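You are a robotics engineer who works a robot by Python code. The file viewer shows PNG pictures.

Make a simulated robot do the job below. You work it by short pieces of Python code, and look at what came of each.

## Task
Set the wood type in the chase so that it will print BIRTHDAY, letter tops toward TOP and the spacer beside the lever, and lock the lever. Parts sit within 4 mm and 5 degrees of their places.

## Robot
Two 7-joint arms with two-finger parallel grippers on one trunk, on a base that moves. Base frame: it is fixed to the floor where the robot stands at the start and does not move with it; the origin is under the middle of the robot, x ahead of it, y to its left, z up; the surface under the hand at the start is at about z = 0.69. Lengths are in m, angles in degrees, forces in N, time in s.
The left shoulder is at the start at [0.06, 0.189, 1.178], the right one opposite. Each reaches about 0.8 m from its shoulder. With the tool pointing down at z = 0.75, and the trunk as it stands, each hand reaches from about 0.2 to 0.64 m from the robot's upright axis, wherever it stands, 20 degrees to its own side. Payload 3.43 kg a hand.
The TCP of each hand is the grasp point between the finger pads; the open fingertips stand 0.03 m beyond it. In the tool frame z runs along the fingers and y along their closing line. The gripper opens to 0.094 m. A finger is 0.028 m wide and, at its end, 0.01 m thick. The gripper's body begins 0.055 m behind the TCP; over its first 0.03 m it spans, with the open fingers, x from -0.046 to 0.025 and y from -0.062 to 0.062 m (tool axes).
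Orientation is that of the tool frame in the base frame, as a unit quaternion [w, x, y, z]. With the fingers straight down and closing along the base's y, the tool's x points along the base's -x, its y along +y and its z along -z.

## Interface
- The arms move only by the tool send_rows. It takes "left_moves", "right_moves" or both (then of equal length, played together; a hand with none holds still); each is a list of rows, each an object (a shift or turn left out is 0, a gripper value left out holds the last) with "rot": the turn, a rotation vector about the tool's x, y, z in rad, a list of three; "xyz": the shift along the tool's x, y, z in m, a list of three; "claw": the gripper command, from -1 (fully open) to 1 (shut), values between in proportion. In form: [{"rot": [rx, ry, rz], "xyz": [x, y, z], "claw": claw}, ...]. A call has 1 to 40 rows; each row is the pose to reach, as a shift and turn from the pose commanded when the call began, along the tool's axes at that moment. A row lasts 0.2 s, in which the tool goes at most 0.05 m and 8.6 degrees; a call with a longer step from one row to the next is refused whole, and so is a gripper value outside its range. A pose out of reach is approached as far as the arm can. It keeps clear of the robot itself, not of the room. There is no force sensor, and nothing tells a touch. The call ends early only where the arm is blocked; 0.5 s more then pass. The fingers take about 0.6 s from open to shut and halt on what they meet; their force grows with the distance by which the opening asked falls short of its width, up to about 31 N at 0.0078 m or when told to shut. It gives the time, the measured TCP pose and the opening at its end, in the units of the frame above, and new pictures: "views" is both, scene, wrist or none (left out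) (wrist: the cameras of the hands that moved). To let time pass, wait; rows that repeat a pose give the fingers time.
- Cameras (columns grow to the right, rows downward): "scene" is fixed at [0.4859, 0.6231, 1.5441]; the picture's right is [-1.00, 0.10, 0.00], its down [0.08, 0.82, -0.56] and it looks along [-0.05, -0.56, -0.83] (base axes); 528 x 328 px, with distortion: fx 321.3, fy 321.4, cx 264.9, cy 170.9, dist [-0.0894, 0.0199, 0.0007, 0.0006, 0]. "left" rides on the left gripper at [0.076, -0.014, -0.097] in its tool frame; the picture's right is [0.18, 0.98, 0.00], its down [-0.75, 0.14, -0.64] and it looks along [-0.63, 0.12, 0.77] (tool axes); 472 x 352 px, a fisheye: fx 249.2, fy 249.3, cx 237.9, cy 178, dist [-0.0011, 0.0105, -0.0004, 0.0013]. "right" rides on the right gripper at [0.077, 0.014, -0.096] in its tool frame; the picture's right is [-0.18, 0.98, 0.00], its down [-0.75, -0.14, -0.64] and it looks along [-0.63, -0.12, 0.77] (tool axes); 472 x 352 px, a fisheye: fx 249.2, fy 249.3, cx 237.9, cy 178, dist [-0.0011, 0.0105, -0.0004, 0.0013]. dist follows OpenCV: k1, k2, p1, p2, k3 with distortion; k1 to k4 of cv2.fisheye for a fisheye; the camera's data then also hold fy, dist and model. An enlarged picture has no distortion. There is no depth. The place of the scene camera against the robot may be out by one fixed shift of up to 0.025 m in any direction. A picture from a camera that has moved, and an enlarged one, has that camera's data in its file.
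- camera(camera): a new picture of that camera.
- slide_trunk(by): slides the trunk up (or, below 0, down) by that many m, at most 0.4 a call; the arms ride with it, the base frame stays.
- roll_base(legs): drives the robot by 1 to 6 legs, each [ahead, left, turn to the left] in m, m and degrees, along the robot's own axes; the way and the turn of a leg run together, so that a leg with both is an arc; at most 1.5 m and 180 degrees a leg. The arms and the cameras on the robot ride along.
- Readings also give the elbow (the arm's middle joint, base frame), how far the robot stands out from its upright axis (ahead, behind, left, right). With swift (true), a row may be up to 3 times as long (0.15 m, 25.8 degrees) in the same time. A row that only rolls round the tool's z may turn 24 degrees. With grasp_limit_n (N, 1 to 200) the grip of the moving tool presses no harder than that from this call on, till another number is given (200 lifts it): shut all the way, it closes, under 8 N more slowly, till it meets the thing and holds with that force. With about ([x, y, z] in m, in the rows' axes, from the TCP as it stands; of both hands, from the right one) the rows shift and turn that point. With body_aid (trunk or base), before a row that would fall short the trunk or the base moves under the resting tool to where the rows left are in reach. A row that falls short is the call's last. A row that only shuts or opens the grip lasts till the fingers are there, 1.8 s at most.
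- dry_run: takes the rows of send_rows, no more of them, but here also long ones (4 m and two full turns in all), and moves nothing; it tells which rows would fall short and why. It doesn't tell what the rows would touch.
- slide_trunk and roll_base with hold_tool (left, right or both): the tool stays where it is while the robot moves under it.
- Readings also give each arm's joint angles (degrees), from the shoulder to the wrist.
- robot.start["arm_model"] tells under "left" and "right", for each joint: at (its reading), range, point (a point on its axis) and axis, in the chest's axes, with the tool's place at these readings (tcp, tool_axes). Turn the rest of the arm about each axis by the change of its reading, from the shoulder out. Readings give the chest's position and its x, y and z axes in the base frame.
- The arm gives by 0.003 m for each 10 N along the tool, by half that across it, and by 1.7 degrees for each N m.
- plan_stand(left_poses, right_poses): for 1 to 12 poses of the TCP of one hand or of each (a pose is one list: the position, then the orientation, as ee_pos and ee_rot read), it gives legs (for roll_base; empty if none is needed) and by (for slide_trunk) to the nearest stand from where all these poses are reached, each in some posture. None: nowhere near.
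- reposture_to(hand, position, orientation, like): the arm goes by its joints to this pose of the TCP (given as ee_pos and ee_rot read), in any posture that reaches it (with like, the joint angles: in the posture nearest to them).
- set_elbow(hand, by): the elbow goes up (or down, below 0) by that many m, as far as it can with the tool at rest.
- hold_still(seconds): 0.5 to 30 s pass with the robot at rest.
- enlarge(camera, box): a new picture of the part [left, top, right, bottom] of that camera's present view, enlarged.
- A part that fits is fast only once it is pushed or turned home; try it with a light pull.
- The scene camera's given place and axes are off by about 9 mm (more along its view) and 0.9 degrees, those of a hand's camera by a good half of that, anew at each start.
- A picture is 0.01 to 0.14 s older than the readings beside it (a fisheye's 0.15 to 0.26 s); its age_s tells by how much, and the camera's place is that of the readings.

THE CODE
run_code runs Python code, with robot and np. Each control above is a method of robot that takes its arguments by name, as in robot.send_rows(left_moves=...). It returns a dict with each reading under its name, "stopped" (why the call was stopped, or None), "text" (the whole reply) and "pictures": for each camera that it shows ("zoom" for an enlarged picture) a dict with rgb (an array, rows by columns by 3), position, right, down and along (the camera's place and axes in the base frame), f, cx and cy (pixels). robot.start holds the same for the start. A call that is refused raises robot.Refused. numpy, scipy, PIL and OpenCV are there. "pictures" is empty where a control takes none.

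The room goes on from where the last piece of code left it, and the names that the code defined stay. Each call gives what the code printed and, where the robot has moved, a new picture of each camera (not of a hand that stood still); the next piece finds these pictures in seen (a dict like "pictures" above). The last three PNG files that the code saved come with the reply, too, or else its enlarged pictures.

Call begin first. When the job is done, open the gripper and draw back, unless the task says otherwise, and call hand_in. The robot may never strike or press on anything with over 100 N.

Request:
begin()

```text
The code runs in /workdir/runs/start0.
t: 0.0
left_ee_pos: [0.3252, 0.1292, 1.0399]
left_ee_rot: [0.0, 0.0, 1.0, 0.001]
left_opening: 0.094
left_joint angles: [-12.5, 4.2, 20.8, 126.3, 0.0, 28.7, 12.5]
left_elbow: [0.168, 0.1648, 1.4646]
right_ee_pos: [0.384, -0.5174, 0.9451]
right_ee_rot: [-0.001, 0.0, 1.0, 0.002]
right_opening: 0.0937
right_joint angles: [45.4, 45.7, 12.3, 84.1, 0.0, 37.9, -45.4]
right_elbow: [0.2474, -0.3799, 1.3447]
trunk travel left (down, up): [-0.75, 0.24]
robot x, y, heading: [-0.0023, -0.0021, 0.1]
stands out: [0.439, 0.23, 0.266, 0.579]
chest position: [0.0005, -0.0024, 1.1776]
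chest axes: [[1.0, 0.0, -0.0012], [0.0, 1.0, 0.0012], [0.0012, -0.0012, 1.0]]
at 0 s; pictures: scene, right, left
```

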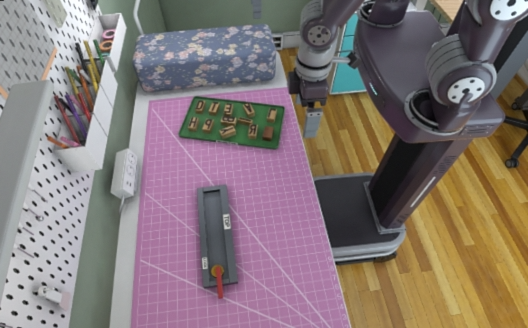

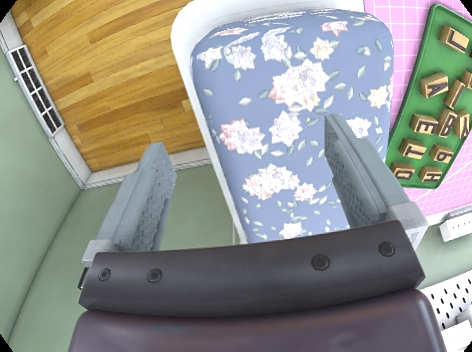

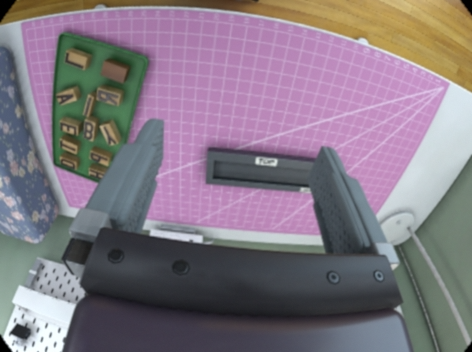

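```python
from PIL import Image
import cv2, json
print(robot.start.keys())
for k,v in robot.start.items():
    if k not in('pictures','text'): print(k,v)
for k,p in robot.start['pictures'].items():
    print(k,{a:b for a,b in p.items() if a!='rgb'})
a=robot.enlarge(camera='scene',box=[170,85,295,160])
Image.fromarray(a['pictures']['zoom']['rgb']).save('a.png')
print(a['text'])
b=robot.enlarge(camera='scene',box=[160,175,280,305])
Image.fromarray(b['pictures']['zoom']['rgb']).save('b.png')
c=robot.enlarge(camera='left',box=[40,25,165,190])
Image.fromarray(c['pictures']['zoom']['rgb']).save('c.png')
```

```text
dict_keys(['stopped', 'text', 't', 'left_ee_pos', 'left_ee_rot', 'left_opening', 'left_joint angles', 'left_elbow', 'right_ee_pos', 'right_ee_rot', 'right_opening', 'right_joint angles', 'right_elbow', 'trunk travel left (down, up)', 'robot x, y, heading', 'stands out', 'chest position', 'chest axes', 'pictures', 'arm_model'])
stopped None
t 0.0
left_ee_pos [0.3252, 0.1292, 1.0399]
left_ee_rot [0.0, 0.0, 1.0, 0.001]
left_opening 0.094
left_joint angles [-12.5, 4.2, 20.8, 126.3, 0.0, 28.7, 12.5]
left_elbow [0.168, 0.1648, 1.4646]
right_ee_pos [0.384, -0.5174, 0.9451]
right_ee_rot [-0.001, 0.0, 1.0, 0.002]
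right_opening 0.0937
right_joint angles [45.4, 45.7, 12.3, 84.1, 0.0, 37.9, -45.4]
right_elbow [0.2474, -0.3799, 1.3447]
trunk travel left (down, up) [-0.75, 0.24]
robot x, y, heading [-0.0023, -0.0021, 0.1]
stands out [0.439, 0.23, 0.266, 0.579]
chest position [0.0005, -0.0024, 1.1776]
chest axes [[1.0, 0.0, -0.0012], [0.0, 1.0, 0.0012], [0.0012, -0.0012, 1.0]]
arm_model {'left': {'at': [-12.53, 4.15, 20.85, 126.27, 0.01, 28.71, 12.52], 'range': [[-129.0, 129.0], [-18.0, 155.0], [-26.0, 95.0], [2.0, 147.0], [-164.0, 164.0], [-115.0, 55.0], [-172.0, 172.0]], 'point': [[0.0587, 0.1901, -0.0997], [0.0585, 0.1902, 0.0003], [0.0696, 0.1879, 0.1586], [0.1656, 0.1667, 0.288], [0.236, 0.151, 0.2289], [0.3225, 0.1316, 0.0677], [0.3226, 0.1315, -0.0023]], 'axis': [[-0.0012, 0.0012, 1.0], [0.2169, 0.9762, -0.0009], [0.2169, 0.9762, -0.0009], [0.2169, 0.9762, -0.0009], [-0.4703, 0.1053, 0.8762], [0.2168, 0.9762, -0.0009], [-0.0016, 0.0013, 1.0]], 'slides': [False, False, False, False, False, False, False], 'tcp': [0.3228, 0.1314, -0.1373], 'tool_axes': [[-1.0, 0.0, -0.0016], [0.0, 1.0, -0.0013], [0.0016, -0.0013, -1.0]]}, 'right': {'at': [45.36, 45.66, 12.27, 84.12, -0.01, 37.94, -45.36], 'range': [[-129.0, 129.0], [-18.0, 155.0], [-26.0, 95.0], [2.0, 147.0], [-164.0, 164.0], [-115.0, 55.0], [-172.0, 172.0]], 'point': [[0.0587, -0.1876, -0.0993], [0.0585, -0.1874, 0.0007], [0.1382, -0.2681, 0.1119], [0.2456, -0.3769, 0.167], [0.3023, -0.4343, 0.1202], [0.3819, -0.5149, -0.0246], [0.382, -0.515, -0.0946]], 'axis': [[0.0012, -0.0012, -1.0], [0.7116, 0.7026, 0.0], [0.7116, 0.7026, 0.0], [0.7116, 0.7026, 0.0], [0.4331, -0.4385, -0.7875], [0.7115, 0.7027, 0.0], [0.0013, -0.0014, -1.0]], 'slides': [False, False, False, False, False, False, False], 'tcp': [0.3822, -0.5152, -0.2296], 'tool_axes':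 [[-1.0, -0.0001, -0.0013], [-0.0001, 1.0, -0.0014], [0.0013, -0.0014, -1.0]]}}
scene {'position': array([0.4859, 0.6231, 1.5441]), 'right': array([-0.9954,  0.0957,  0.    ]), 'down': array([ 0.0791,  0.8232, -0.5622]), 'along': array([-0.0538, -0.5596, -0.827 ]), 'f': 321.3, 'cx': 264.9, 'cy': 170.9, 'fy': 321.4, 'dist': array([-0.0894,  0.0199,  0.0007,  0.0006,  0.    ]), 'model': 'radial', 'age_s': 0.034}
right {'position': array([ 0.3091, -0.504 ,  1.0431]), 'right': array([0.1834, 0.983 , 0.004 ]), 'down': array([ 0.7539, -0.1432,  0.6412]), 'along': array([ 0.6309, -0.1147, -0.7673]), 'f': 249.2, 'cx': 237.9, 'cy': 178.0, 'fy': 249.3, 'dist': array([-0.0011,  0.0105, -0.0004,  0.0013]), 'model': 'fisheye', 'age_s': 0.17}
left {'position': array([0.2492, 0.1147, 1.1346]), 'right': array([-0.183 ,  0.9831,  0.002 ]), 'down': array([0.7547, 0.1392, 0.6412]), 'along': array([ 0.6301,  0.1189, -0.7673]), 'f': 249.2, 'cx': 237.9, 'cy': 178.0, 'fy': 249.3, 'dist': array([-0.0011,  0.0105, -0.0004,  0.0013]), 'model': 'fisheye', 'age_s': 0.199}
4.17 times; it has an f, cx and cy of its own
at 0 s; pictures: a.png, b.png, c.png
```

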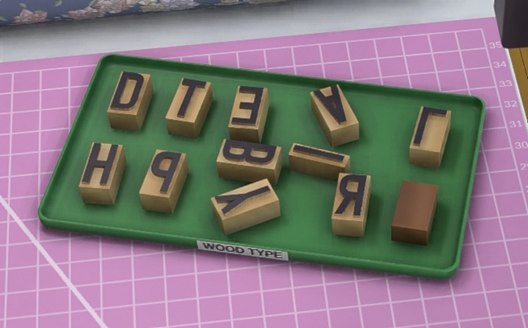

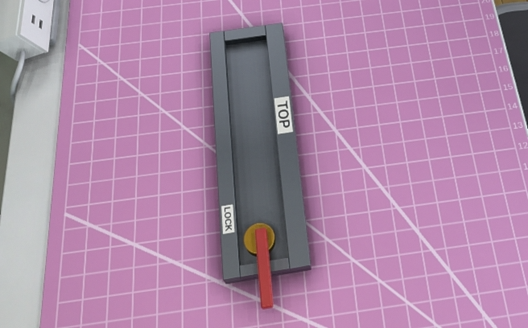

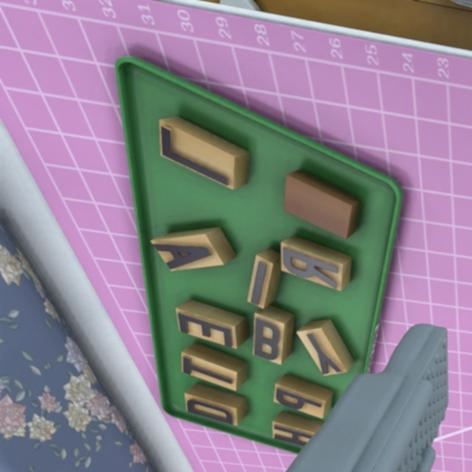

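```python
from scipy.spatial.transform import Rotation as Rot
import numpy as np
np.set_printoptions(precision=4,suppress=True,linewidth=150)
def ray(p,u,v):
    K=np.array([[p['f'],0,p['cx']],[0,p.get('fy',p['f']),p['cy']],[0,0,1.]])
    m=p.get('model')
    pt=np.array([[[u,v]]],float)
    if m=='fisheye':
        x,y=cv2.fisheye.undistortPoints(pt,K,np.array(p['dist'],float))[0,0]
    elif m=='radial':
        x,y=cv2.undistortPoints(pt,K,np.array(p['dist'],float))[0,0]
    else:
        x,y=(u-p['cx'])/p['f'],(v-p['cy'])/p.get('fy',p['f'])
    d=x*np.array(p['right'])+y*np.array(p['down'])+np.array(p['along'])
    return d/np.linalg.norm(d)
def bp(p,u,v,z):
    d=ray(p,u,v); o=np.array(p['position'])
    return o+d*(z-o[2])/d[2]
def proj(p,X):
    X=np.atleast_2d(np.array(X,float))
    Rm=np.array([p['right'],p['down'],p['along']])
    c=(X-np.array(p['position']))@Rm.T
    x=c[:,0]/c[:,2];y=c[:,1]/c[:,2]
    m=p.get('model')
    if m=='fisheye':
        r=np.hypot(x,y)+1e-12; th=np.arctan2(np.hypot(c[:,0],c[:,1]),c[:,2]); k=p['dist']
        td=th*(1+k[0]*th**2+k[1]*th**4+k[2]*th**6+k[3]*th**8)
        n=np.hypot(c[:,0],c[:,1])+1e-12
        x=c[:,0]/n*td;y=c[:,1]/n*td
    elif m=='radial':
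        k=p['dist'];r2=x*x+y*y;s=1+k[0]*r2+k[1]*r2**2+k[4]*r2**3
        x,y=x*s+2*k[2]*x*y+k[3]*(r2+2*x*x),y*s+k[2]*(r2+2*y*y)+2*k[3]*x*y
    return np.stack([p['f']*x+p['cx'],p.get('fy',p['f'])*y+p['cy']],1)
A=a['pictures']['zoom'];B=b['pictures']['zoom'];C=c['pictures']['zoom']
print({k:v for k,v in A.items() if k!='rgb'})
for n,(u,v) in dict(D=(128,90),T=(188,98),E=(247,105),A=(330,103),L=(430,125),H=(101,163),P=(163,172),B=(248,152),I=(320,153),Y=(245,196),R=(351,193),S=(415,203)).items():
    print(n,bp(A,u,v,0.715))
for uv in [(105,55),(487,97),(455,278),(40,220)]: print('tray',bp(A,*uv,0.70))
for uv in [(210,31),(282,24),(312,267),(224,280),(224,40),(266,36),(259,236),(266,305)]: print('chase',bp(B,*uv,0.705))
S=robot.start['pictures']['scene']
for uv in [(292,90),(352,327),(112,327),(138,90)]: print('table',bp(S,*uv,0.69))
for uv in [(330,262),(404,240),(315,178),(375,174)]: print('base',bp(S,*uv,0.2))
```

```text
{'position': array([0.4859, 0.6231, 1.5441]), 'right': array([-0.9954,  0.0957,  0.    ]), 'down': array([ 0.0791,  0.8232, -0.5622]), 'along': array([-0.0538, -0.5596, -0.827 ]), 'f': 1338.8, 'cx': 401.5, 'cy': 368.5, 'age_s': 0.034}
D [ 0.6413 -0.2531  0.715 ]
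T [ 0.5893 -0.2383  0.715 ]
E [ 0.5386 -0.2249  0.715 ]
A [ 0.467  -0.2204  0.715 ]
L [ 0.3837 -0.186   0.715 ]
H [ 0.6622 -0.1688  0.715 ]
P [ 0.6105 -0.1536  0.715 ]
B [ 0.5394 -0.1695  0.715 ]
I [ 0.4792 -0.1626  0.715 ]
Y [ 0.5434 -0.1206  0.715 ]
R [ 0.4566 -0.1155  0.715 ]
S [ 0.4053 -0.0997  0.715 ]
tray [ 0.6657 -0.3159  0.7   ]
tray [ 0.328  -0.2298  0.7   ]
tray [ 0.3801 -0.031   0.7   ]
tray [ 0.7135 -0.124   0.7   ]
chase [0.6437 0.0968 0.705 ]
chase [0.5547 0.0952 0.705 ]
chase [0.5321 0.3942 0.705 ]
chase [0.6226 0.3985 0.705 ]
chase [0.6263 0.1115 0.705 ]
chase [0.5748 0.1107 0.705 ]
chase [0.5863 0.3568 0.705 ]
chase [0.5801 0.4271 0.705 ]
table [ 0.2884 -0.3253  0.69  ]
table [0.2613 0.5285 0.69  ]
table [0.8547 0.4763 0.69  ]
table [ 0.8955 -0.3904  0.69  ]
base [0.1664 0.209  0.2   ]
base [-0.1873  0.1465  0.2   ]
base [ 0.1536 -0.2198  0.2   ]
base [-0.1559 -0.2142  0.2   ]
at 0 s; pictures: none, as the robot has not moved
```

```python
def Rdown(yaw,tilt=0):
    # yaw 0: tool x=-X, y=+Y, z=-Z ; tilt about tool y (deg)
    R0=np.array([[-1,0,0],[0,1,0],[0,0,-1.]])
    return Rot.from_euler('z',yaw,degrees=True).as_matrix()@R0@Rot.from_euler('y',tilt,degrees=True).as_matrix()
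def R2q(R):
    q=Rot.from_matrix(R).as_quat(); return [float(q[3]),float(q[0]),float(q[1]),float(q[2])]
def q2R(q): return Rot.from_quat([q[1],q[2],q[3],q[0]]).as_matrix()
P=[[0.64,-0.25,0.73],[0.66,-0.17,0.73],[0.405,-0.1,0.73],[0.6,0.12,0.73],[0.58,0.43,0.73],[0.66,0.37,0.73],[0.64,-0.25,0.85],[0.58,0.43,0.85]]
poses=[p+R2q(Rdown(0)) for p in P]
print(robot.plan_stand(left_poses=poses)['text'])
print(robot.plan_stand(right_poses=poses)['text'])
s=robot.enlarge(camera='scene',box=[264,0,528,328])
Image.fromarray(s['pictures']['zoom']['rgb']).save('a.png')
s=robot.enlarge(camera='scene',box=[100,0,380,175])
Image.fromarray(s['pictures']['zoom']['rgb']).save('b.png')
```

```text
legs: None
by: None
legs: [[0.225, 0.225, 0.0], [0.0, 0.0, 30.0]]
by: -0.1
at 0 s; pictures: scene, a.png, b.png
```

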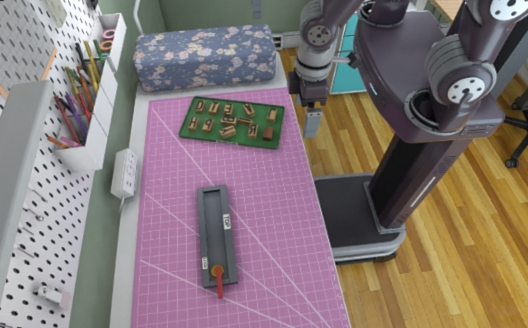

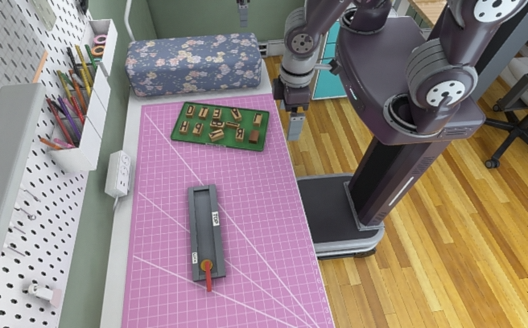

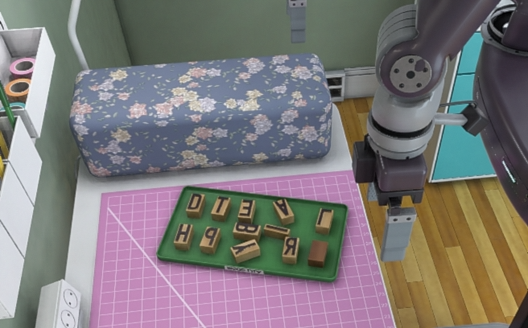

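```python
st=dict(robot.start)
def upd(r):
    for k,v in r.items():
        if k not in('pictures','text'): st[k]=v
    return r
def pose(h='left'): return np.array(st[h+'_ee_pos'],float),q2R(st[h+'_ee_rot'])
def row(p0,R0,p,R,claw=None):
    d={'xyz':[float(x) for x in R0.T@(np.array(p)-p0)],'rot':[float(x) for x in Rot.from_matrix(R0.T@R).as_rotvec()]}
    if claw is not None: d['claw']=float(claw)
    return d
def dry(p,R,h='left'):
    p0,R0=pose(h)
    return robot.dry_run(**{h+'_moves':[row(p0,R0,p,R)]})
for sh in [(0,0),(0.12,-0.08),(0.18,-0.08)]:
    print('shift',sh)
    for p in P:
        pp=[p[0]-sh[0],p[1]-sh[1],p[2]]
        r=dry(pp,Rdown(0))
        print(p,r['text'][:260].replace('\n',' | '))
```

```text
shift (0, 0)
[0.64, -0.25, 0.73] left hand would fall short: row 1 (row 1: joint 6 at its end (1 is at the shoulder); short by 0.199 m and 0.0 degrees; no clear posture reaches the last pose from here; it does with the base 0.141 m ahead and -0.141 to the left and the trunk moved by -0.15; wi
[0.66, -0.17, 0.73] left hand would fall short: row 1 (row 1: joint 6 at its end (1 is at the shoulder); short by 0.168 m and 0.0 degrees; no clear posture reaches the last pose from here; it does with the base 0.2 m ahead and 0.0 to the left and the trunk moved by -0.15; with bo
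[0.405, -0.1, 0.73] every row is in reach
[0.6, 0.12, 0.73] every row is in reach
[0.58, 0.43, 0.73] left hand would fall short: row 1 (row 1: joint 6 at its end (1 is at the shoulder); short by 0.035 m and 0.0 degrees; no clear posture reaches the last pose from here; it does with the base 0.1 m ahead and 0.0 to the left; it does with the tool turned by [21.
[0.66, 0.37, 0.73] left hand would fall short: row 1 (row 1: joint 6 at its end (1 is at the shoulder); short by 0.092 m and 0.0 degrees; no clear posture reaches the last pose from here; it does with the base 0.1 m ahead and 0.0 to the left and the trunk moved by -0.15; with bo
[0.64, -0.25, 0.85] left hand would fall short: row 1 (row 1: joint 6 at its end (1 is at the shoulder); short by 0.189 m and 0.0 degrees; no clear posture reaches the last pose from here; it does with the base 0.141 m ahead and -0.141 to the left; with body_aid the robot looks f
[0.58, 0.43, 0.85] left hand would fall short: row 1 (row 1: joint 6 at its end (1 is at the shoulder); short by 0.011 m and 0.0 degrees; no clear posture reaches the last pose from here; it does with the base 0.1 m ahead and 0.0 to the left; it does with the tool turned by [11.
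shift (0.12, -0.08)
[0.64, -0.25, 0.73] left hand would fall short: row 1 (row 1: joint 6 at its end (1 is at the shoulder); short by 0.043 m and 0.0 degrees; no clear posture reaches the last pose from here; it does with the base 0.071 m ahead and -0.071 to the left; it does with the tool turned by
[0.66, -0.17, 0.73] left hand would fall short: row 1 (row 1: joint 6 at its end (1 is at the shoulder); short by 0.013 m and 0.0 degrees; the last pose is in reach with the trunk moved by -0.05 m; with body_aid the robot looks for a place from which the rows are in reach)
[0.405, -0.1, 0.73] every row is in reach
[0.6, 0.12, 0.73] every row is in reach
[0.58, 0.43, 0.73] every row is in reach
[0.66, 0.37, 0.73] left hand would fall short: row 1 (row 1: joint 6 at its end (1 is at the shoulder); short by 0.006 m and 0.0 degrees; the last pose is in reach with the trunk moved by -0.05 m; with body_aid the robot looks for a place from which the rows are in reach)
[0.64, -0.25, 0.85] left hand would fall short: row 1 (row 1: joint 6 at its end (1 is at the shoulder); short by 0.022 m and 0.0 degrees; no clear posture reaches the last pose from here; it does with the base 0.1 m ahead and 0.0 to the left; it does with the tool turned by [-11
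[0.58, 0.43, 0.85] every row is in reach
shift (0.18, -0.08)
[0.64, -0.25, 0.73] every row is in reach
[0.66, -0.17, 0.73] every row is in reach
[0.405, -0.1, 0.73] every row is in reach
[0.6, 0.12, 0.73] every row is in reach
[0.58, 0.43, 0.73] every row is in reach
[0.66, 0.37, 0.73] every row is in reach
[0.64, -0.25, 0.85] every row is in reach
[0.58, 0.43, 0.85] every row is in reach
at 0 s; pictures: scene
```

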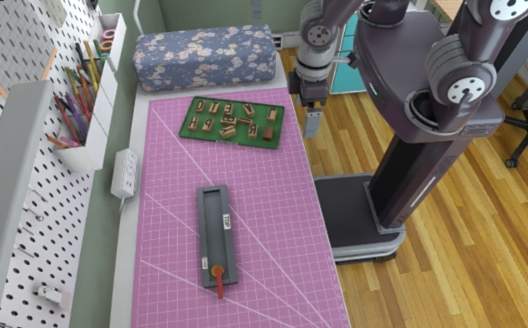

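```python
from scipy.spatial.transform import Slerp
def path_rows(p0,R0,wps,step=0.04,astep=7.5):
    rows=[];pa,Ra=p0,R0
    for p,R in wps:
        p=np.array(p,float)
        rv=Rot.from_matrix(Ra.T@R).as_rotvec()
        n=max(1,int(np.ceil(max(np.linalg.norm(p-pa)/step,np.degrees(np.linalg.norm(rv))/astep))))
        for i in range(1,n+1):
            s=i/n
            rows.append((pa+(p-pa)*s,Ra@Rot.from_rotvec(rv*s).as_matrix()))
        pa,Ra=p,R
    return rows
def go(wps,h='left',step=0.04,astep=7.5,views='none',quiet=False,**kw):
    p0,R0=pose(h)
    L=path_rows(p0,R0,wps,step,astep)
    r=None
    while L:
        p0,R0=pose(h)
        chunk,L=L[:40],L[40:]
        r=upd(robot.send_rows(**{h+'_moves':[row(p0,R0,p,R) for p,R in chunk]},views=views if not L else 'none',**kw))
        if r['stopped']:
            print('STOPPED',r['stopped']);break
    p,R=pose(h);pt,Rt=wps[-1]
    e=p-np.array(pt);ea=np.degrees(np.linalg.norm(Rot.from_matrix(Rt.T@R).as_rotvec()))
    if not quiet or np.linalg.norm(e)>0.003: print(h,'at',p,'err mm',np.round(e*1000,1),'deg %.1f'%ea,'open',st[h+'_opening'])
    return r
def mv(p,R=None,h='left',**kw):
    if R is None: R=pose(h)[1]
    return go([(p,R)],h=h,**kw)
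print(dry([0.1,-0.5,0.95],Rdown(0),'right')['text'])
r=mv([0.08,-0.5,0.95],Rdown(0),'right')
print(r['text'])
print(dry([0.06,-0.5,0.65],Rdown(45,-30),'right')['text'])
print(dry([0.06,-0.5,0.65],Rdown(45,30),'right')['text'])
print(Rdown(45,30))
```

```text
every row is in reach
right at [ 0.0785 -0.4997  0.9487] err mm [-1.5  0.3 -1.3] deg 0.2 open 0.0937
t: 2.2
left_ee_pos: [0.3248, 0.129, 1.0399]
left_ee_rot: [-0.001, 0.0, 1.0, 0.001]
left_opening: 0.094
left_joint angles: [-12.6, 4.3, 20.8, 126.2, -0.1, 28.8, 12.7]
left_elbow: [0.1681, 0.1616, 1.4665]
right_ee_pos: [0.0785, -0.4997, 0.9487]
right_ee_rot: [0.0, -0.001, 1.0, 0.001]
right_opening: 0.0937
right_joint angles: [86.7, 22.4, 25.9, 115.6, 0.3, 16.1, -87.0]
right_elbow: [0.0732, -0.389, 1.4062]
right joints allow a turn about the tool's z of: [260.0, -80.0]
trunk travel left (down, up): [-0.75, 0.24]
robot x, y, heading: [-0.0023, -0.0021, 0.1]
stands out: [0.374, 0.23, 0.266, 0.562]
chest position: [0.0009, -0.0018, 1.1776]
chest axes: [[1.0, 0.0, -0.0006], [0.0, 1.0, 0.0012], [0.0006, -0.0012, 1.0]]
every row is in reach
every row is in reach
[[-0.6124 -0.7071 -0.3536]
 [-0.6124  0.7071 -0.3536]
 [ 0.5     0.     -0.866 ]]
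at 2 s; pictures: scene, right
```

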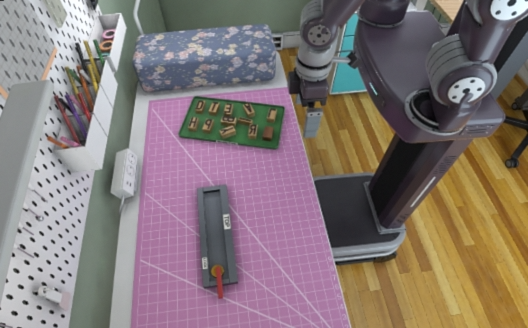

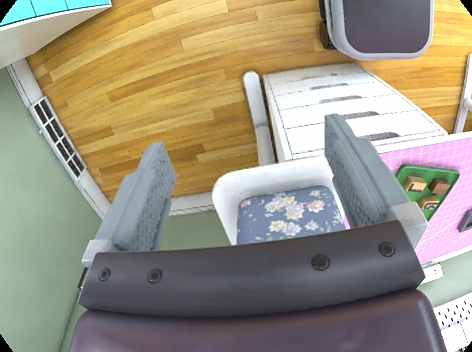

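```python
p=seen['right']
z=robot.enlarge(camera='right',box=[230,0,472,180])['pictures']['zoom']
Image.fromarray(z['rgb']).save('a.png')
for uv in [(263,73),(357,62),(252,72),(470,55),(460,130)]: print('floor',uv,bp(p,*uv,0.0))
for uv in [(345,52),(380,58),(420,54),(433,30),(328,20)]: print('base',uv,bp(p,*uv,0.2),bp(p,*uv,0.3))
for uv in [(285,162),(440,134),(215,185)]: print('table',uv,bp(p,*uv,0.69))
```

```text
floor (263, 73) [ 0.3138 -0.437   0.    ]
floor (357, 62) [ 0.3048 -0.0083  0.    ]
floor (252, 72) [ 0.3018 -0.4825  0.    ]
floor (470, 55) [0.2537 0.7194 0.    ]
floor (460, 130) [0.7356 0.7883 0.    ]
base (345, 52) [ 0.2072 -0.147   0.2   ] [ 0.183  -0.1872  0.3   ]
base (380, 58) [ 0.2341 -0.0033  0.2   ] [ 0.2067 -0.0605  0.3   ]
base (420, 54) [0.2164 0.1863 0.2   ] [0.191  0.1067 0.3   ]
base (433, 30) [0.1153 0.2451 0.2   ] [0.1019 0.1585 0.3   ]
base (328, 20) [ 0.0901 -0.2032  0.2   ] [ 0.0797 -0.2368  0.3   ]
table (285, 162) [ 0.2747 -0.4522  0.69  ]
table (440, 134) [ 0.2563 -0.1149  0.69  ]
table (215, 185) [ 0.3053 -0.5883  0.69  ]
at 2 s; pictures: a.png
```

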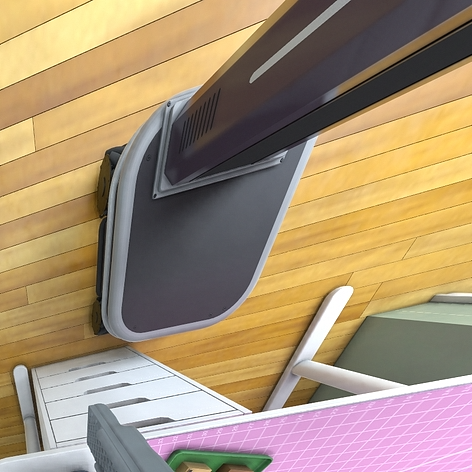

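```python
for sh in [(0.2,0.31),(0.25,0.31)]:
    print('shift',sh)
    pp=[[p[0]-sh[0],p[1]-sh[1],p[2]]+R2q(Rdown(0)) for p in P]
    print(robot.plan_stand(right_poses=pp)['text'])
    for p in pp:
        r=dry(p[:3],Rdown(0),'right')
        print(np.round(p[:3],2),r['text'][:330].replace('\n',' | '))
r=go([([0.3,0.33,1.04],Rdown(0)),([0.08,0.47,1.04],Rdown(0))],'left')
print(r['text'])
```

```text
shift (0.2, 0.31)
legs: [[0.0, 0.0, 15.0]]
by: -0.1
[ 0.44 -0.56  0.73] every row is in reach
[ 0.46 -0.48  0.73] every row is in reach
[ 0.2  -0.41  0.73] every row is in reach
[ 0.4  -0.19  0.73] every row is in reach
[0.38 0.12 0.73] right hand would fall short: row 1 (row 1: the arm can't take that pose from this posture; short by 0.11 m and 0.0 degrees; no clear posture reaches the last pose from here; it does with the base 0.0 m ahead and 0.1 to the left; it does with the tool turned by [21.0, 21.0, 0.0] degrees about the base axes; with body_aid the robo
[0.46 0.06 0.73] right hand would fall short: row 1 (row 1: the arm can't take that pose from this posture; short by 0.15 m and 0.0 degrees; another posture of the arm reaches the last pose; with body_aid the robot looks for a place from which the rows are in reach)
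[ 0.44 -0.56  0.85] every row is in reach
[0.38 0.12 0.85] right hand would fall short: row 1 (row 1: the arm would meet the robot's body; short by 0.424 m and 0.0 degrees; no clear posture reaches the last pose from here; it does with the base 0.0 m ahead and 0.1 to the left; it does with the tool turned by [11.0, 11.0, 0.0] degrees about the base axes; with body_aid the robot looks fo
shift (0.25, 0.31)
legs: [[-0.075, -0.075, 0.0], [0.0, 0.0, 15.0]]
by: -0.2
[ 0.39 -0.56  0.73] every row is in reach
[ 0.41 -0.48  0.73] every row is in reach
[ 0.16 -0.41  0.73] every row is in reach
[ 0.35 -0.19  0.73] every row is in reach
[0.33 0.12 0.73] right hand would fall short: row 1 (row 1: the arm would meet the robot's body; short by 0.419 m and 0.0 degrees; no clear posture reaches the last pose from here; it does with the base 0.071 m ahead and 0.071 to the left; it does with the tool turned by [0.0, -15.0, 0.0] degrees about the base axes; with body_aid the robot look
[0.41 0.06 0.73] right hand would fall short: row 1 (row 1: the arm can't take that pose from this posture; short by 0.097 m and 0.0 degrees; another posture of the arm reaches the last pose; with body_aid the robot looks for a place from which the rows are in reach)
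[ 0.39 -0.56  0.85] every row is in reach
[0.33 0.12 0.85] right hand would fall short: row 1 (row 1: the arm would meet the robot's body; short by 0.429 m and 0.0 degrees; no clear posture reaches the last pose from here; it does with the base 0.071 m ahead and 0.071 to the left; it does with the tool turned by [21.0, 21.0, 0.0] degrees about the base axes; with body_aid the robot look
left at [0.0795 0.4714 1.0385] err mm [-0.5  1.4 -1.5] deg 0.2 open 0.094
t: 5.9
left_ee_pos: [0.0795, 0.4714, 1.0385]
left_ee_rot: [0.001, 0.0, 1.0, -0.001]
left_opening: 0.094
left_joint angles: [86.0, 5.6, 21.5, 123.0, 0.1, 30.1, -86.1]
left_elbow: [0.0676, 0.3072, 1.4635]
right_ee_pos: [0.078, -0.4986, 0.9488]
right_ee_rot: [0.002, -0.001, 1.0, -0.004]
right_opening: 0.0937
right_joint angles: [86.8, 22.2, 26.0, 115.8, 0.5, 15.6, -87.2]
right_elbow: [0.0707, -0.3904, 1.406]
left joints allow a turn about the tool's z of: [80.0, -250.0]
trunk travel left (down, up): [-0.75, 0.24]
robot x, y, heading: [-0.0023, -0.0021, 0.1]
stands out: [0.23, 0.23, 0.533, 0.561]
chest position: [-0.0002, -0.0008, 1.1766]
chest axes: [[1.0, 0.0001, 0.0005], [-0.0001, 1.0, 0.0002], [-0.0005, -0.0002, 1.0]]
at 6 s; pictures: scene, left
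```

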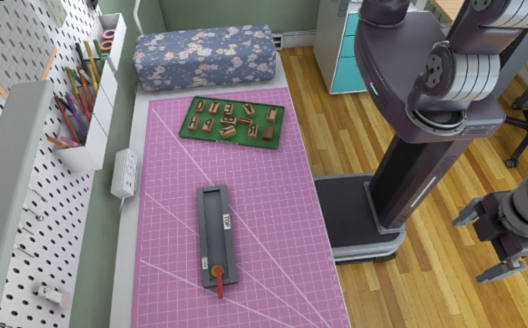

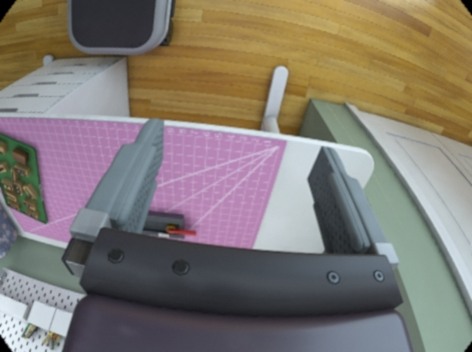

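```python
p=seen['left']
for uv in [(128,57),(129,115),(279,68),(268,130),(310,99),(355,105),(470,125),(300,135)]: print('floor',uv,bp(p,*uv,0.0))
for uv in [(75,45),(110,53),(155,48),(168,25),(168,0)]: print('base',uv,bp(p,*uv,0.2))
for uv in [(160,119),(370,152),(372,165)]: print('table',uv,bp(p,*uv,0.69))
r=mv([0.08,0.47,1.04],Rdown(60),'left',views='wrist')
Image.fromarray(r['pictures']['left']['rgb']).save('a.png')
p=r['pictures']['left']
r=mv([0.08,0.47,1.04],Rdown(-90),'left',views='wrist')
Image.fromarray(r['pictures']['left']['rgb']).save('b.png')
p2=r['pictures']['left']
```

```text
floor (128, 57) [ 0.3043 -0.0165  0.    ]
floor (129, 115) [ 0.6199 -0.0157  0.    ]
floor (279, 68) [0.2584 0.6938 0.    ]
floor (268, 130) [0.5918 0.7233 0.    ]
floor (310, 99) [0.3746 0.8856 0.    ]
floor (355, 105) [0.341  1.1367 0.    ]
floor (470, 125) [0.1802 2.1054 0.    ]
floor (300, 135) [0.5851 0.8999 0.    ]
base (75, 45) [ 0.2033 -0.1821  0.2   ]
base (110, 53) [ 0.2374 -0.0131  0.2   ]
base (155, 48) [0.2081 0.1774 0.2   ]
base (168, 25) [0.1151 0.2199 0.2   ]
base (168, 0) [0.0208 0.2093 0.2   ]
table (160, 119) [0.2459 0.3403 0.69  ]
table (370, 152) [0.2345 0.8149 0.69  ]
table (372, 165) [0.2683 0.8409 0.69  ]
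left at [0.0814 0.4703 1.0399] err mm [ 1.4  0.3 -0.1] deg 0.2 open 0.094
left at [0.0801 0.4697 1.0397] err mm [ 0.1 -0.3 -0.3] deg 1.4 open 0.094
at 13 s; pictures: scene, left, a.png, b.png
```

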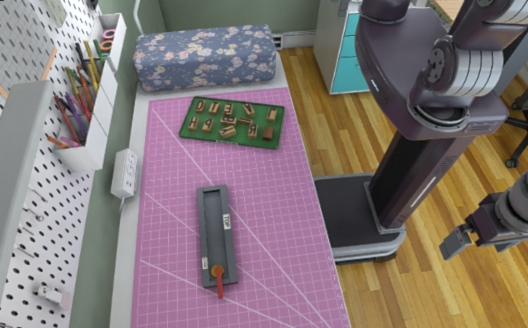

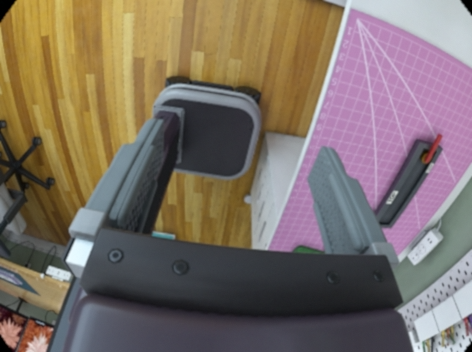

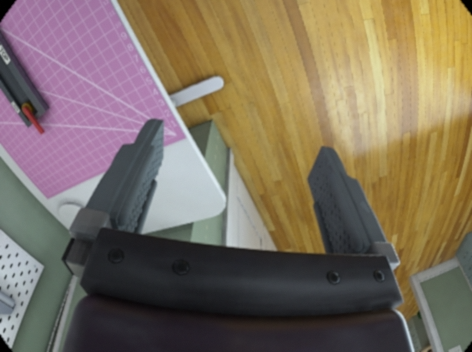

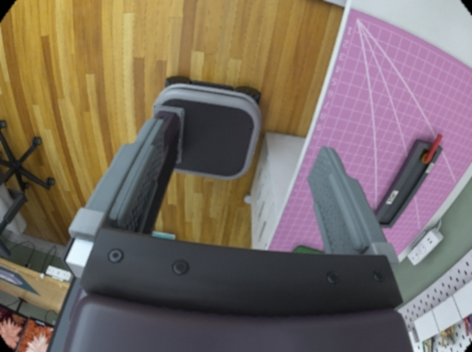

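```python
for uv in [(183,110),(181,168),(260,125),(240,178),(255,100)]: print('base',uv,bp(p2,*uv,0.2))
z=robot.enlarge(camera='scene',box=[300,60,528,280])['pictures']['zoom']
Image.fromarray(z['rgb']).save('a.png')
r=mv([-0.08,0.42,1.04],Rdown(30),'left')
print(r['text'])
r=go([([0.3,-0.42,1.0],Rdown(0)),([0.36,-0.2,1.0],Rdown(0))],'right')
def rel(p,b):
    c,s=np.cos(np.radians(b[2])),np.sin(np.radians(b[2]))
    dx,dy=p[0]-b[0],p[1]-b[1]
    return [c*dx+s*dy,-s*dx+c*dy,p[2]]
for b_ in [(0.18,0.30,15),(0.18,0.30,8)]:
    print(b_)
    for p in P+[[0.59,0.33,0.73]]:
        r=dry(rel(p,b_),Rdown(0),'right')
        print(p,r['text'][:200].replace('\n',' | '))
```

```text
base (183, 110) [-0.0939  0.1015  0.2   ]
base (181, 168) [-0.0831 -0.2024  0.2   ]
base (260, 125) [0.2328 0.0927 0.2   ]
base (240, 178) [ 0.2064 -0.2052  0.2   ]
base (255, 100) [0.1872 0.1984 0.2   ]
left at [-0.0816  0.4196  1.0374] err mm [-1.6 -0.4 -2.6] deg 1.4 open 0.094
t: 17.1
left_ee_pos: [-0.0816, 0.4196, 1.0374]
left_ee_rot: [0.011, -0.257, 0.966, -0.005]
left_opening: 0.094
left_joint angles: [122.1, 9.4, 19.5, 127.2, 2.1, 24.8, -94.3]
left_elbow: [-0.0114, 0.3021, 1.4767]
right_ee_pos: [0.0776, -0.4988, 0.9487]
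right_ee_rot: [0.002, -0.001, 1.0, -0.004]
right_opening: 0.0937
right_joint angles: [86.8, 20.3, 35.4, 109.3, 0.5, 14.5, -87.2]
right_elbow: [0.0703, -0.3944, 1.4074]
left joints allow a turn about the tool's z of: [70.0, -260.0]
trunk travel left (down, up): [-0.761, 0.229]
robot x, y, heading: [-0.0023, -0.0021, 0.1]
stands out: [0.23, 0.23, 0.481, 0.561]
chest position: [-0.001, -0.0014, 1.1958]
chest axes: [[1.0, 0.0, 0.0009], [0.0, 1.0, 0.0004], [-0.0009, -0.0004, 1.0]]
right at [ 0.3603 -0.2013  1.0012] err mm [ 0.3 -1.3  1.2] deg 0.3 open 0.0937
(0.18, 0.3, 15)
[0.64, -0.25, 0.73] every row is in reach
[0.66, -0.17, 0.73] every row is in reach
[0.405, -0.1, 0.73] every row is in reach
[0.6, 0.12, 0.73] every row is in reach
[0.58, 0.43, 0.73] every row is in reach
[0.66, 0.37, 0.73] every row is in reach
[0.64, -0.25, 0.85] every row is in reach
[0.58, 0.43, 0.85] every row is in reach
[0.59, 0.33, 0.73] every row is in reach
(0.18, 0.3, 8)
[0.64, -0.25, 0.73] every row is in reach
[0.66, -0.17, 0.73] every row is in reach
[0.405, -0.1, 0.73] every row is in reach
[0.6, 0.12, 0.73] every row is in reach
[0.58, 0.43, 0.73] every row is in reach
[0.66, 0.37, 0.73] every row is in reach
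[0.64, -0.25, 0.85] every row is in reach
[0.58, 0.43, 0.85] every row is in reach
[0.59, 0.33, 0.73] every row is in reach
at 20 s; pictures: scene, right, left, a.png
```

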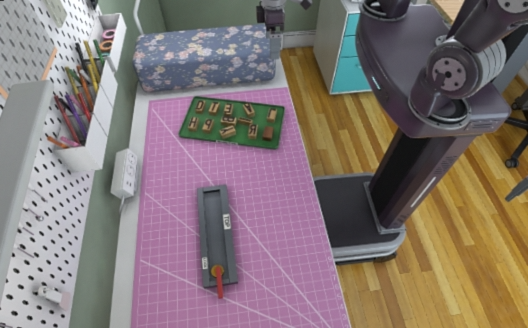

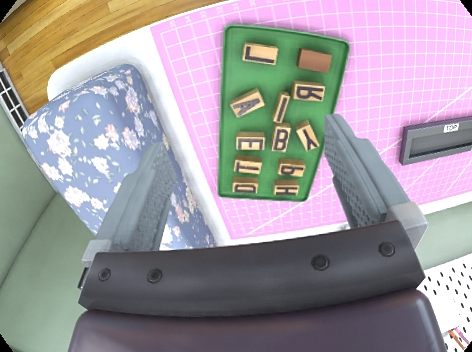

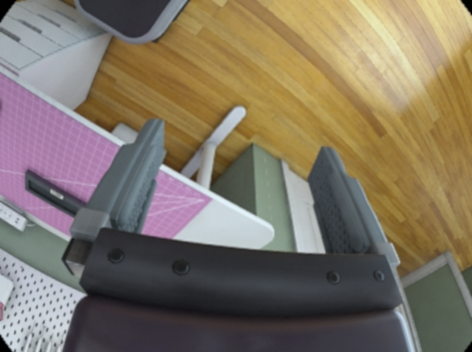

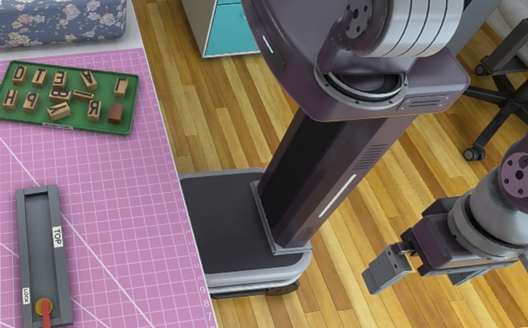

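```python
p=seen['left']
z=robot.enlarge(camera='left',box=[50,50,270,214])['pictures']['zoom']
Image.fromarray(z['rgb']).save('a.png')
for uv in [(113,130),(122,124),(137,132),(78,110)]: print(uv,bp(p,*uv,0.0),bp(p,*uv,0.3))
```

```text
(113, 130) [0.8063 0.2198 0.    ] [0.5549 0.2598 0.3   ]
(122, 124) [0.735  0.2502 0.    ] [0.5025 0.2821 0.3   ]
(137, 132) [0.7253 0.3477 0.    ] [0.4953 0.3538 0.3   ]
(78, 110) [ 0.8234 -0.0284  0.    ] [0.5675 0.0774 0.3   ]
at 20 s; pictures: a.png
```

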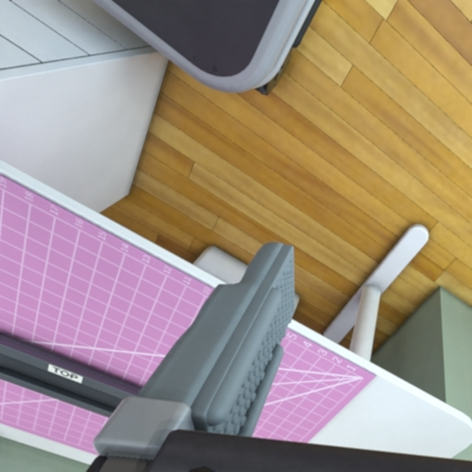

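```python
r=upd(robot.roll_base(legs=[[0,0.31,0]]))
print(r['text'])
p=robot.camera(camera='left')['pictures']['left']
Image.fromarray(p['rgb']).save('a.png')
```

```text
t: 22.7
left_ee_pos: [-0.0777, 0.7238, 1.037]
left_ee_rot: [0.009, -0.251, 0.968, -0.006]
left_opening: 0.094
left_joint angles: [122.0, 9.4, 19.5, 127.2, 2.0, 24.8, -94.2]
left_elbow: [-0.0107, 0.6044, 1.476]
right_ee_pos: [0.3605, 0.0997, 1.0014]
right_ee_rot: [-0.003, 0.003, 1.0, 0.001]
right_opening: 0.0937
right_joint angles: [2.5, 11.7, 31.8, 114.0, 0.3, 22.7, -2.8]
right_elbow: [0.2249, 0.1017, 1.4424]
trunk travel left (down, up): [-0.769, 0.221]
robot x, y, heading: [0.0001, 0.3018, -0.4]
stands out: [0.407, 0.23, 0.484, 0.262]
chest position: [0.0003, 0.3043, 1.1964]
chest axes: [[1.0, -0.0072, 0.0001], [0.0072, 1.0, -0.0016], [0.0, 0.0016, 1.0]]
at 23 s; pictures: scene, right, left, a.png
```

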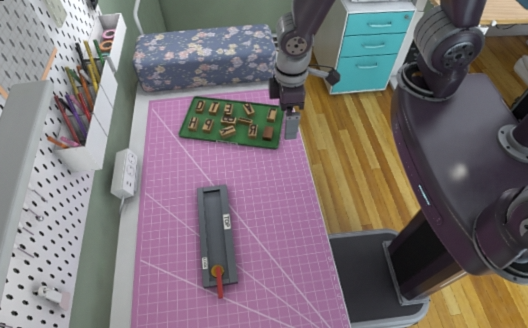

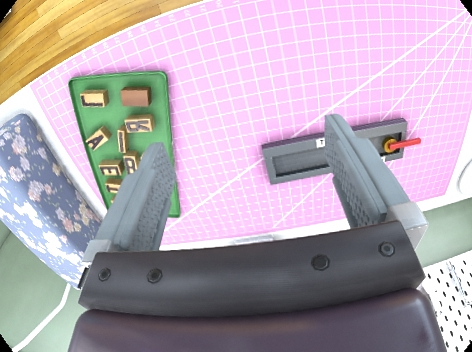

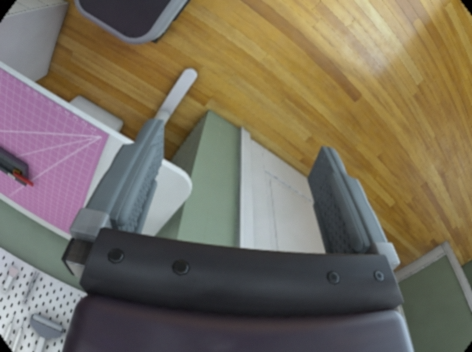

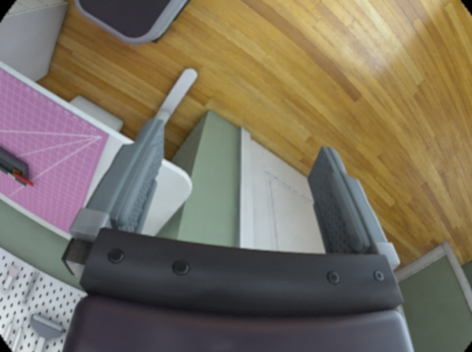

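```python
for uv in [(71,101),(80,96),(122,123)]: print(uv,bp(p,*uv,0.0),bp(p,*uv,0.1),bp(p,*uv,0.3))
r=upd(robot.roll_base(legs=[[0,0,10]]))
print(st['robot x, y, heading'],r['stopped'])
c_,s_=np.cos(np.radians(10)),np.sin(np.radians(10))
r=upd(robot.roll_base(legs=[[0.18*c_,-0.18*s_,0]]))
print(r['text'])
```

```text
(71, 101) [0.79   0.2032 0.    ] [0.7078 0.2449 0.1   ] [0.5435 0.3283 0.3   ]
(80, 96) [0.7256 0.2468 0.    ] [0.6491 0.2847 0.1   ] [0.4961 0.3604 0.3   ]
(122, 123) [0.7256 0.542  0.    ] [0.6491 0.5538 0.1   ] [0.4961 0.5773 0.3   ]
[0.0036, 0.2995, 9.8] None
t: 25.9
left_ee_pos: [0.0293, 0.7031, 1.0379]
left_ee_rot: [0.009, -0.339, 0.941, -0.003]
left_opening: 0.094
left_joint angles: [122.0, 9.4, 19.5, 127.2, 2.0, 24.8, -94.2]
left_elbow: [0.1188, 0.5979, 1.474]
right_ee_pos: [0.5727, 0.1669, 1.0014]
right_ee_rot: [-0.004, -0.087, 0.996, 0.001]
right_opening: 0.0937
right_joint angles: [2.5, 11.8, 31.8, 114.0, 0.4, 22.7, -2.8]
right_elbow: [0.4384, 0.1492, 1.4445]
trunk travel left (down, up): [-0.769, 0.221]
robot x, y, heading: [0.1834, 0.3054, 10.0]
stands out: [0.409, 0.255, 0.482, 0.263]
chest position: [0.1823, 0.3022, 1.1971]
chest axes: [[0.985, 0.1724, -0.0012], [-0.1724, 0.985, -0.0004], [0.0011, 0.0006, 1.0]]
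at 26 s; pictures: scene, right, left
```

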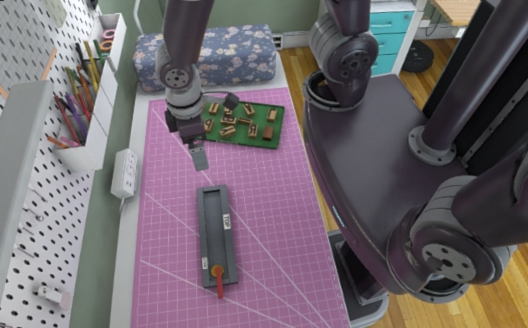

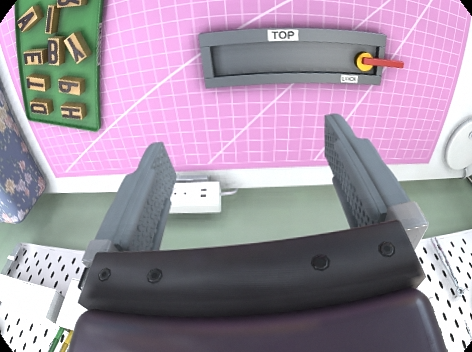

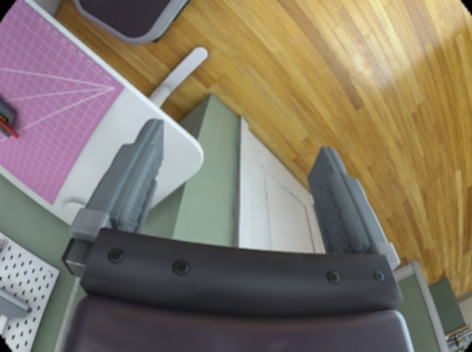

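```python
H='right'
def snap(box=None):
    r=robot.camera(camera=H) if box is None else robot.enlarge(camera=H,box=box)
    p=r['pictures'][H if box is None else 'zoom']
    p['tool']=pose(H)
    return p
def settle(t=0.5):
    return upd(robot.hold_still(seconds=t))
def look(p,R):
    mv(p,R,H,quiet=True); settle(); return snap()
cal=[]
for p,yaw,tilt in [([0.58,0.2,0.86],10,0),([0.58,0.3,0.84],10,20),([0.5,0.25,0.82],90,0),([0.48,0.15,0.84],130,15),([0.47,0.15,0.80],45,0),([0.47,0.15,0.82],-45,15),([0.48,0.1,0.80],-90,0),([0.5,0.15,0.88],-130,0)]:
    d=dry(p,Rdown(yaw,tilt),H)['text']
    if 'every row' not in d: print(p,yaw,d); continue
    cal.append(look(p,Rdown(yaw,tilt)))
    print(st['right_joint angles'])
def sheet(ims,n=2):
    while len(ims)%n: ims=ims+[np.zeros_like(ims[0])]
    return np.vstack([np.hstack(ims[i:i+n]) for i in range(0,len(ims),n)])
Image.fromarray(sheet([c['rgb'] for c in cal],3)).save('a.png')
```

```text
[-3.3, 35.6, 40.5, 98.9, 0.5, 4.7, 2.8]
[-16.3, 54.9, 27.2, 77.5, 8.7, 40.1, 8.7]
[-18.3, 25.4, 67.7, 86.8, -26.6, 0.1, -35.3]
[-9.8, -1.4, 96.3, 85.0, -109.1, 14.8, -1.1]
[2.6, 8.9, 96.3, 75.5, -113.8, 0.4, 76.1]
[13.7, 40.2, 46.4, 106.6, -79.2, -10.2, 119.3]
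[16.8, 10.8, 94.0, 75.5, -38.8, 0.1, 121.9]
[3.9, 9.2, 66.4, 103.4, -10.2, 0.8, 146.2]
at 47 s; pictures: scene, right, a.png
```

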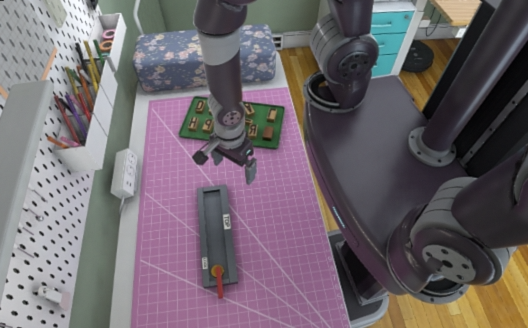

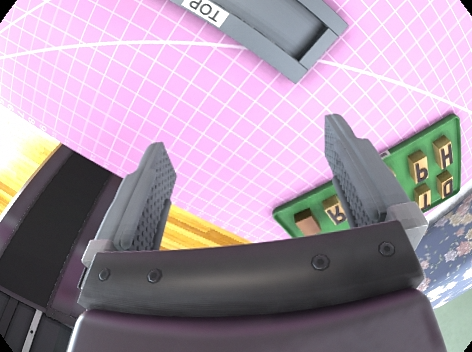

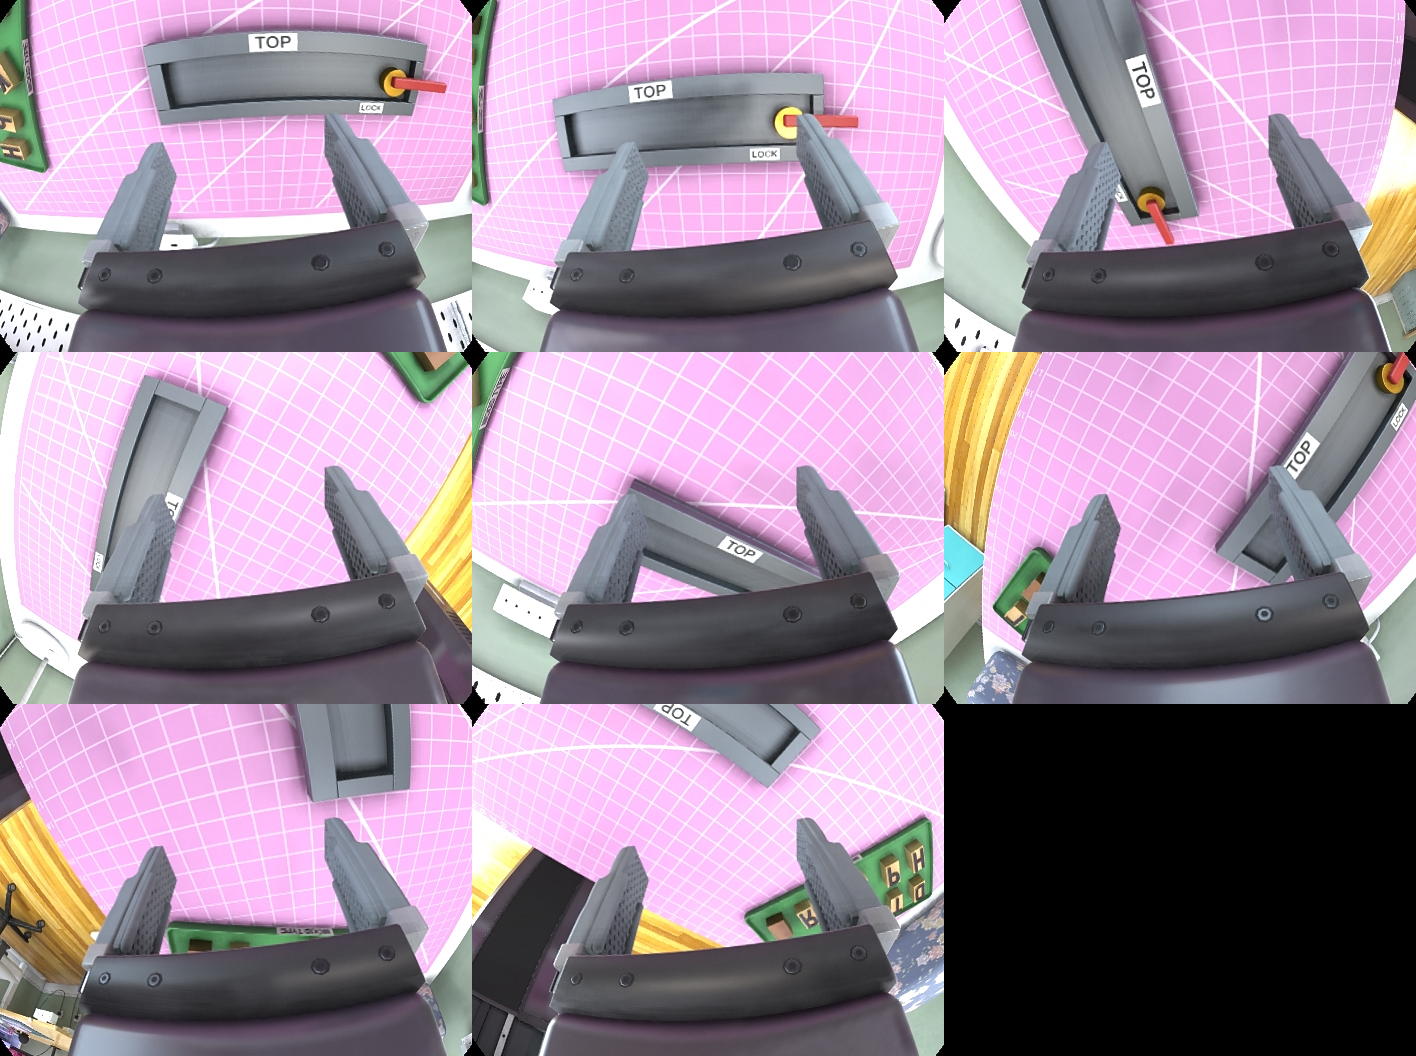

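```python
def ortho(p,x0,x1,y0,y1,z,res=0.001,img=None):
    # rows: x increasing downward ; cols: y increasing rightward  (TOP up)
    xs=np.arange(x0,x1,res);ys=np.arange(y0,y1,res)
    X,Y=np.meshgrid(xs,ys,indexing='ij')
    pts=np.stack([X.ravel(),Y.ravel(),np.full(X.size,z)],1)
    uv=proj(p,pts).astype(np.float32)
    bad=((pts-p['position'])@p['along'])<=0
    uv[bad]=-10
    return cv2.remap(p['rgb'] if img is None else img,uv[:,0].reshape(X.shape),uv[:,1].reshape(X.shape),cv2.INTER_CUBIC if img is None else cv2.INTER_LINEAR)
Image.fromarray(sheet([ortho(c,0.35,0.7,0.0,0.45,0.69) for c in cal],3)).save('a.png')
```

```text
at 47 s; pictures: a.png
```

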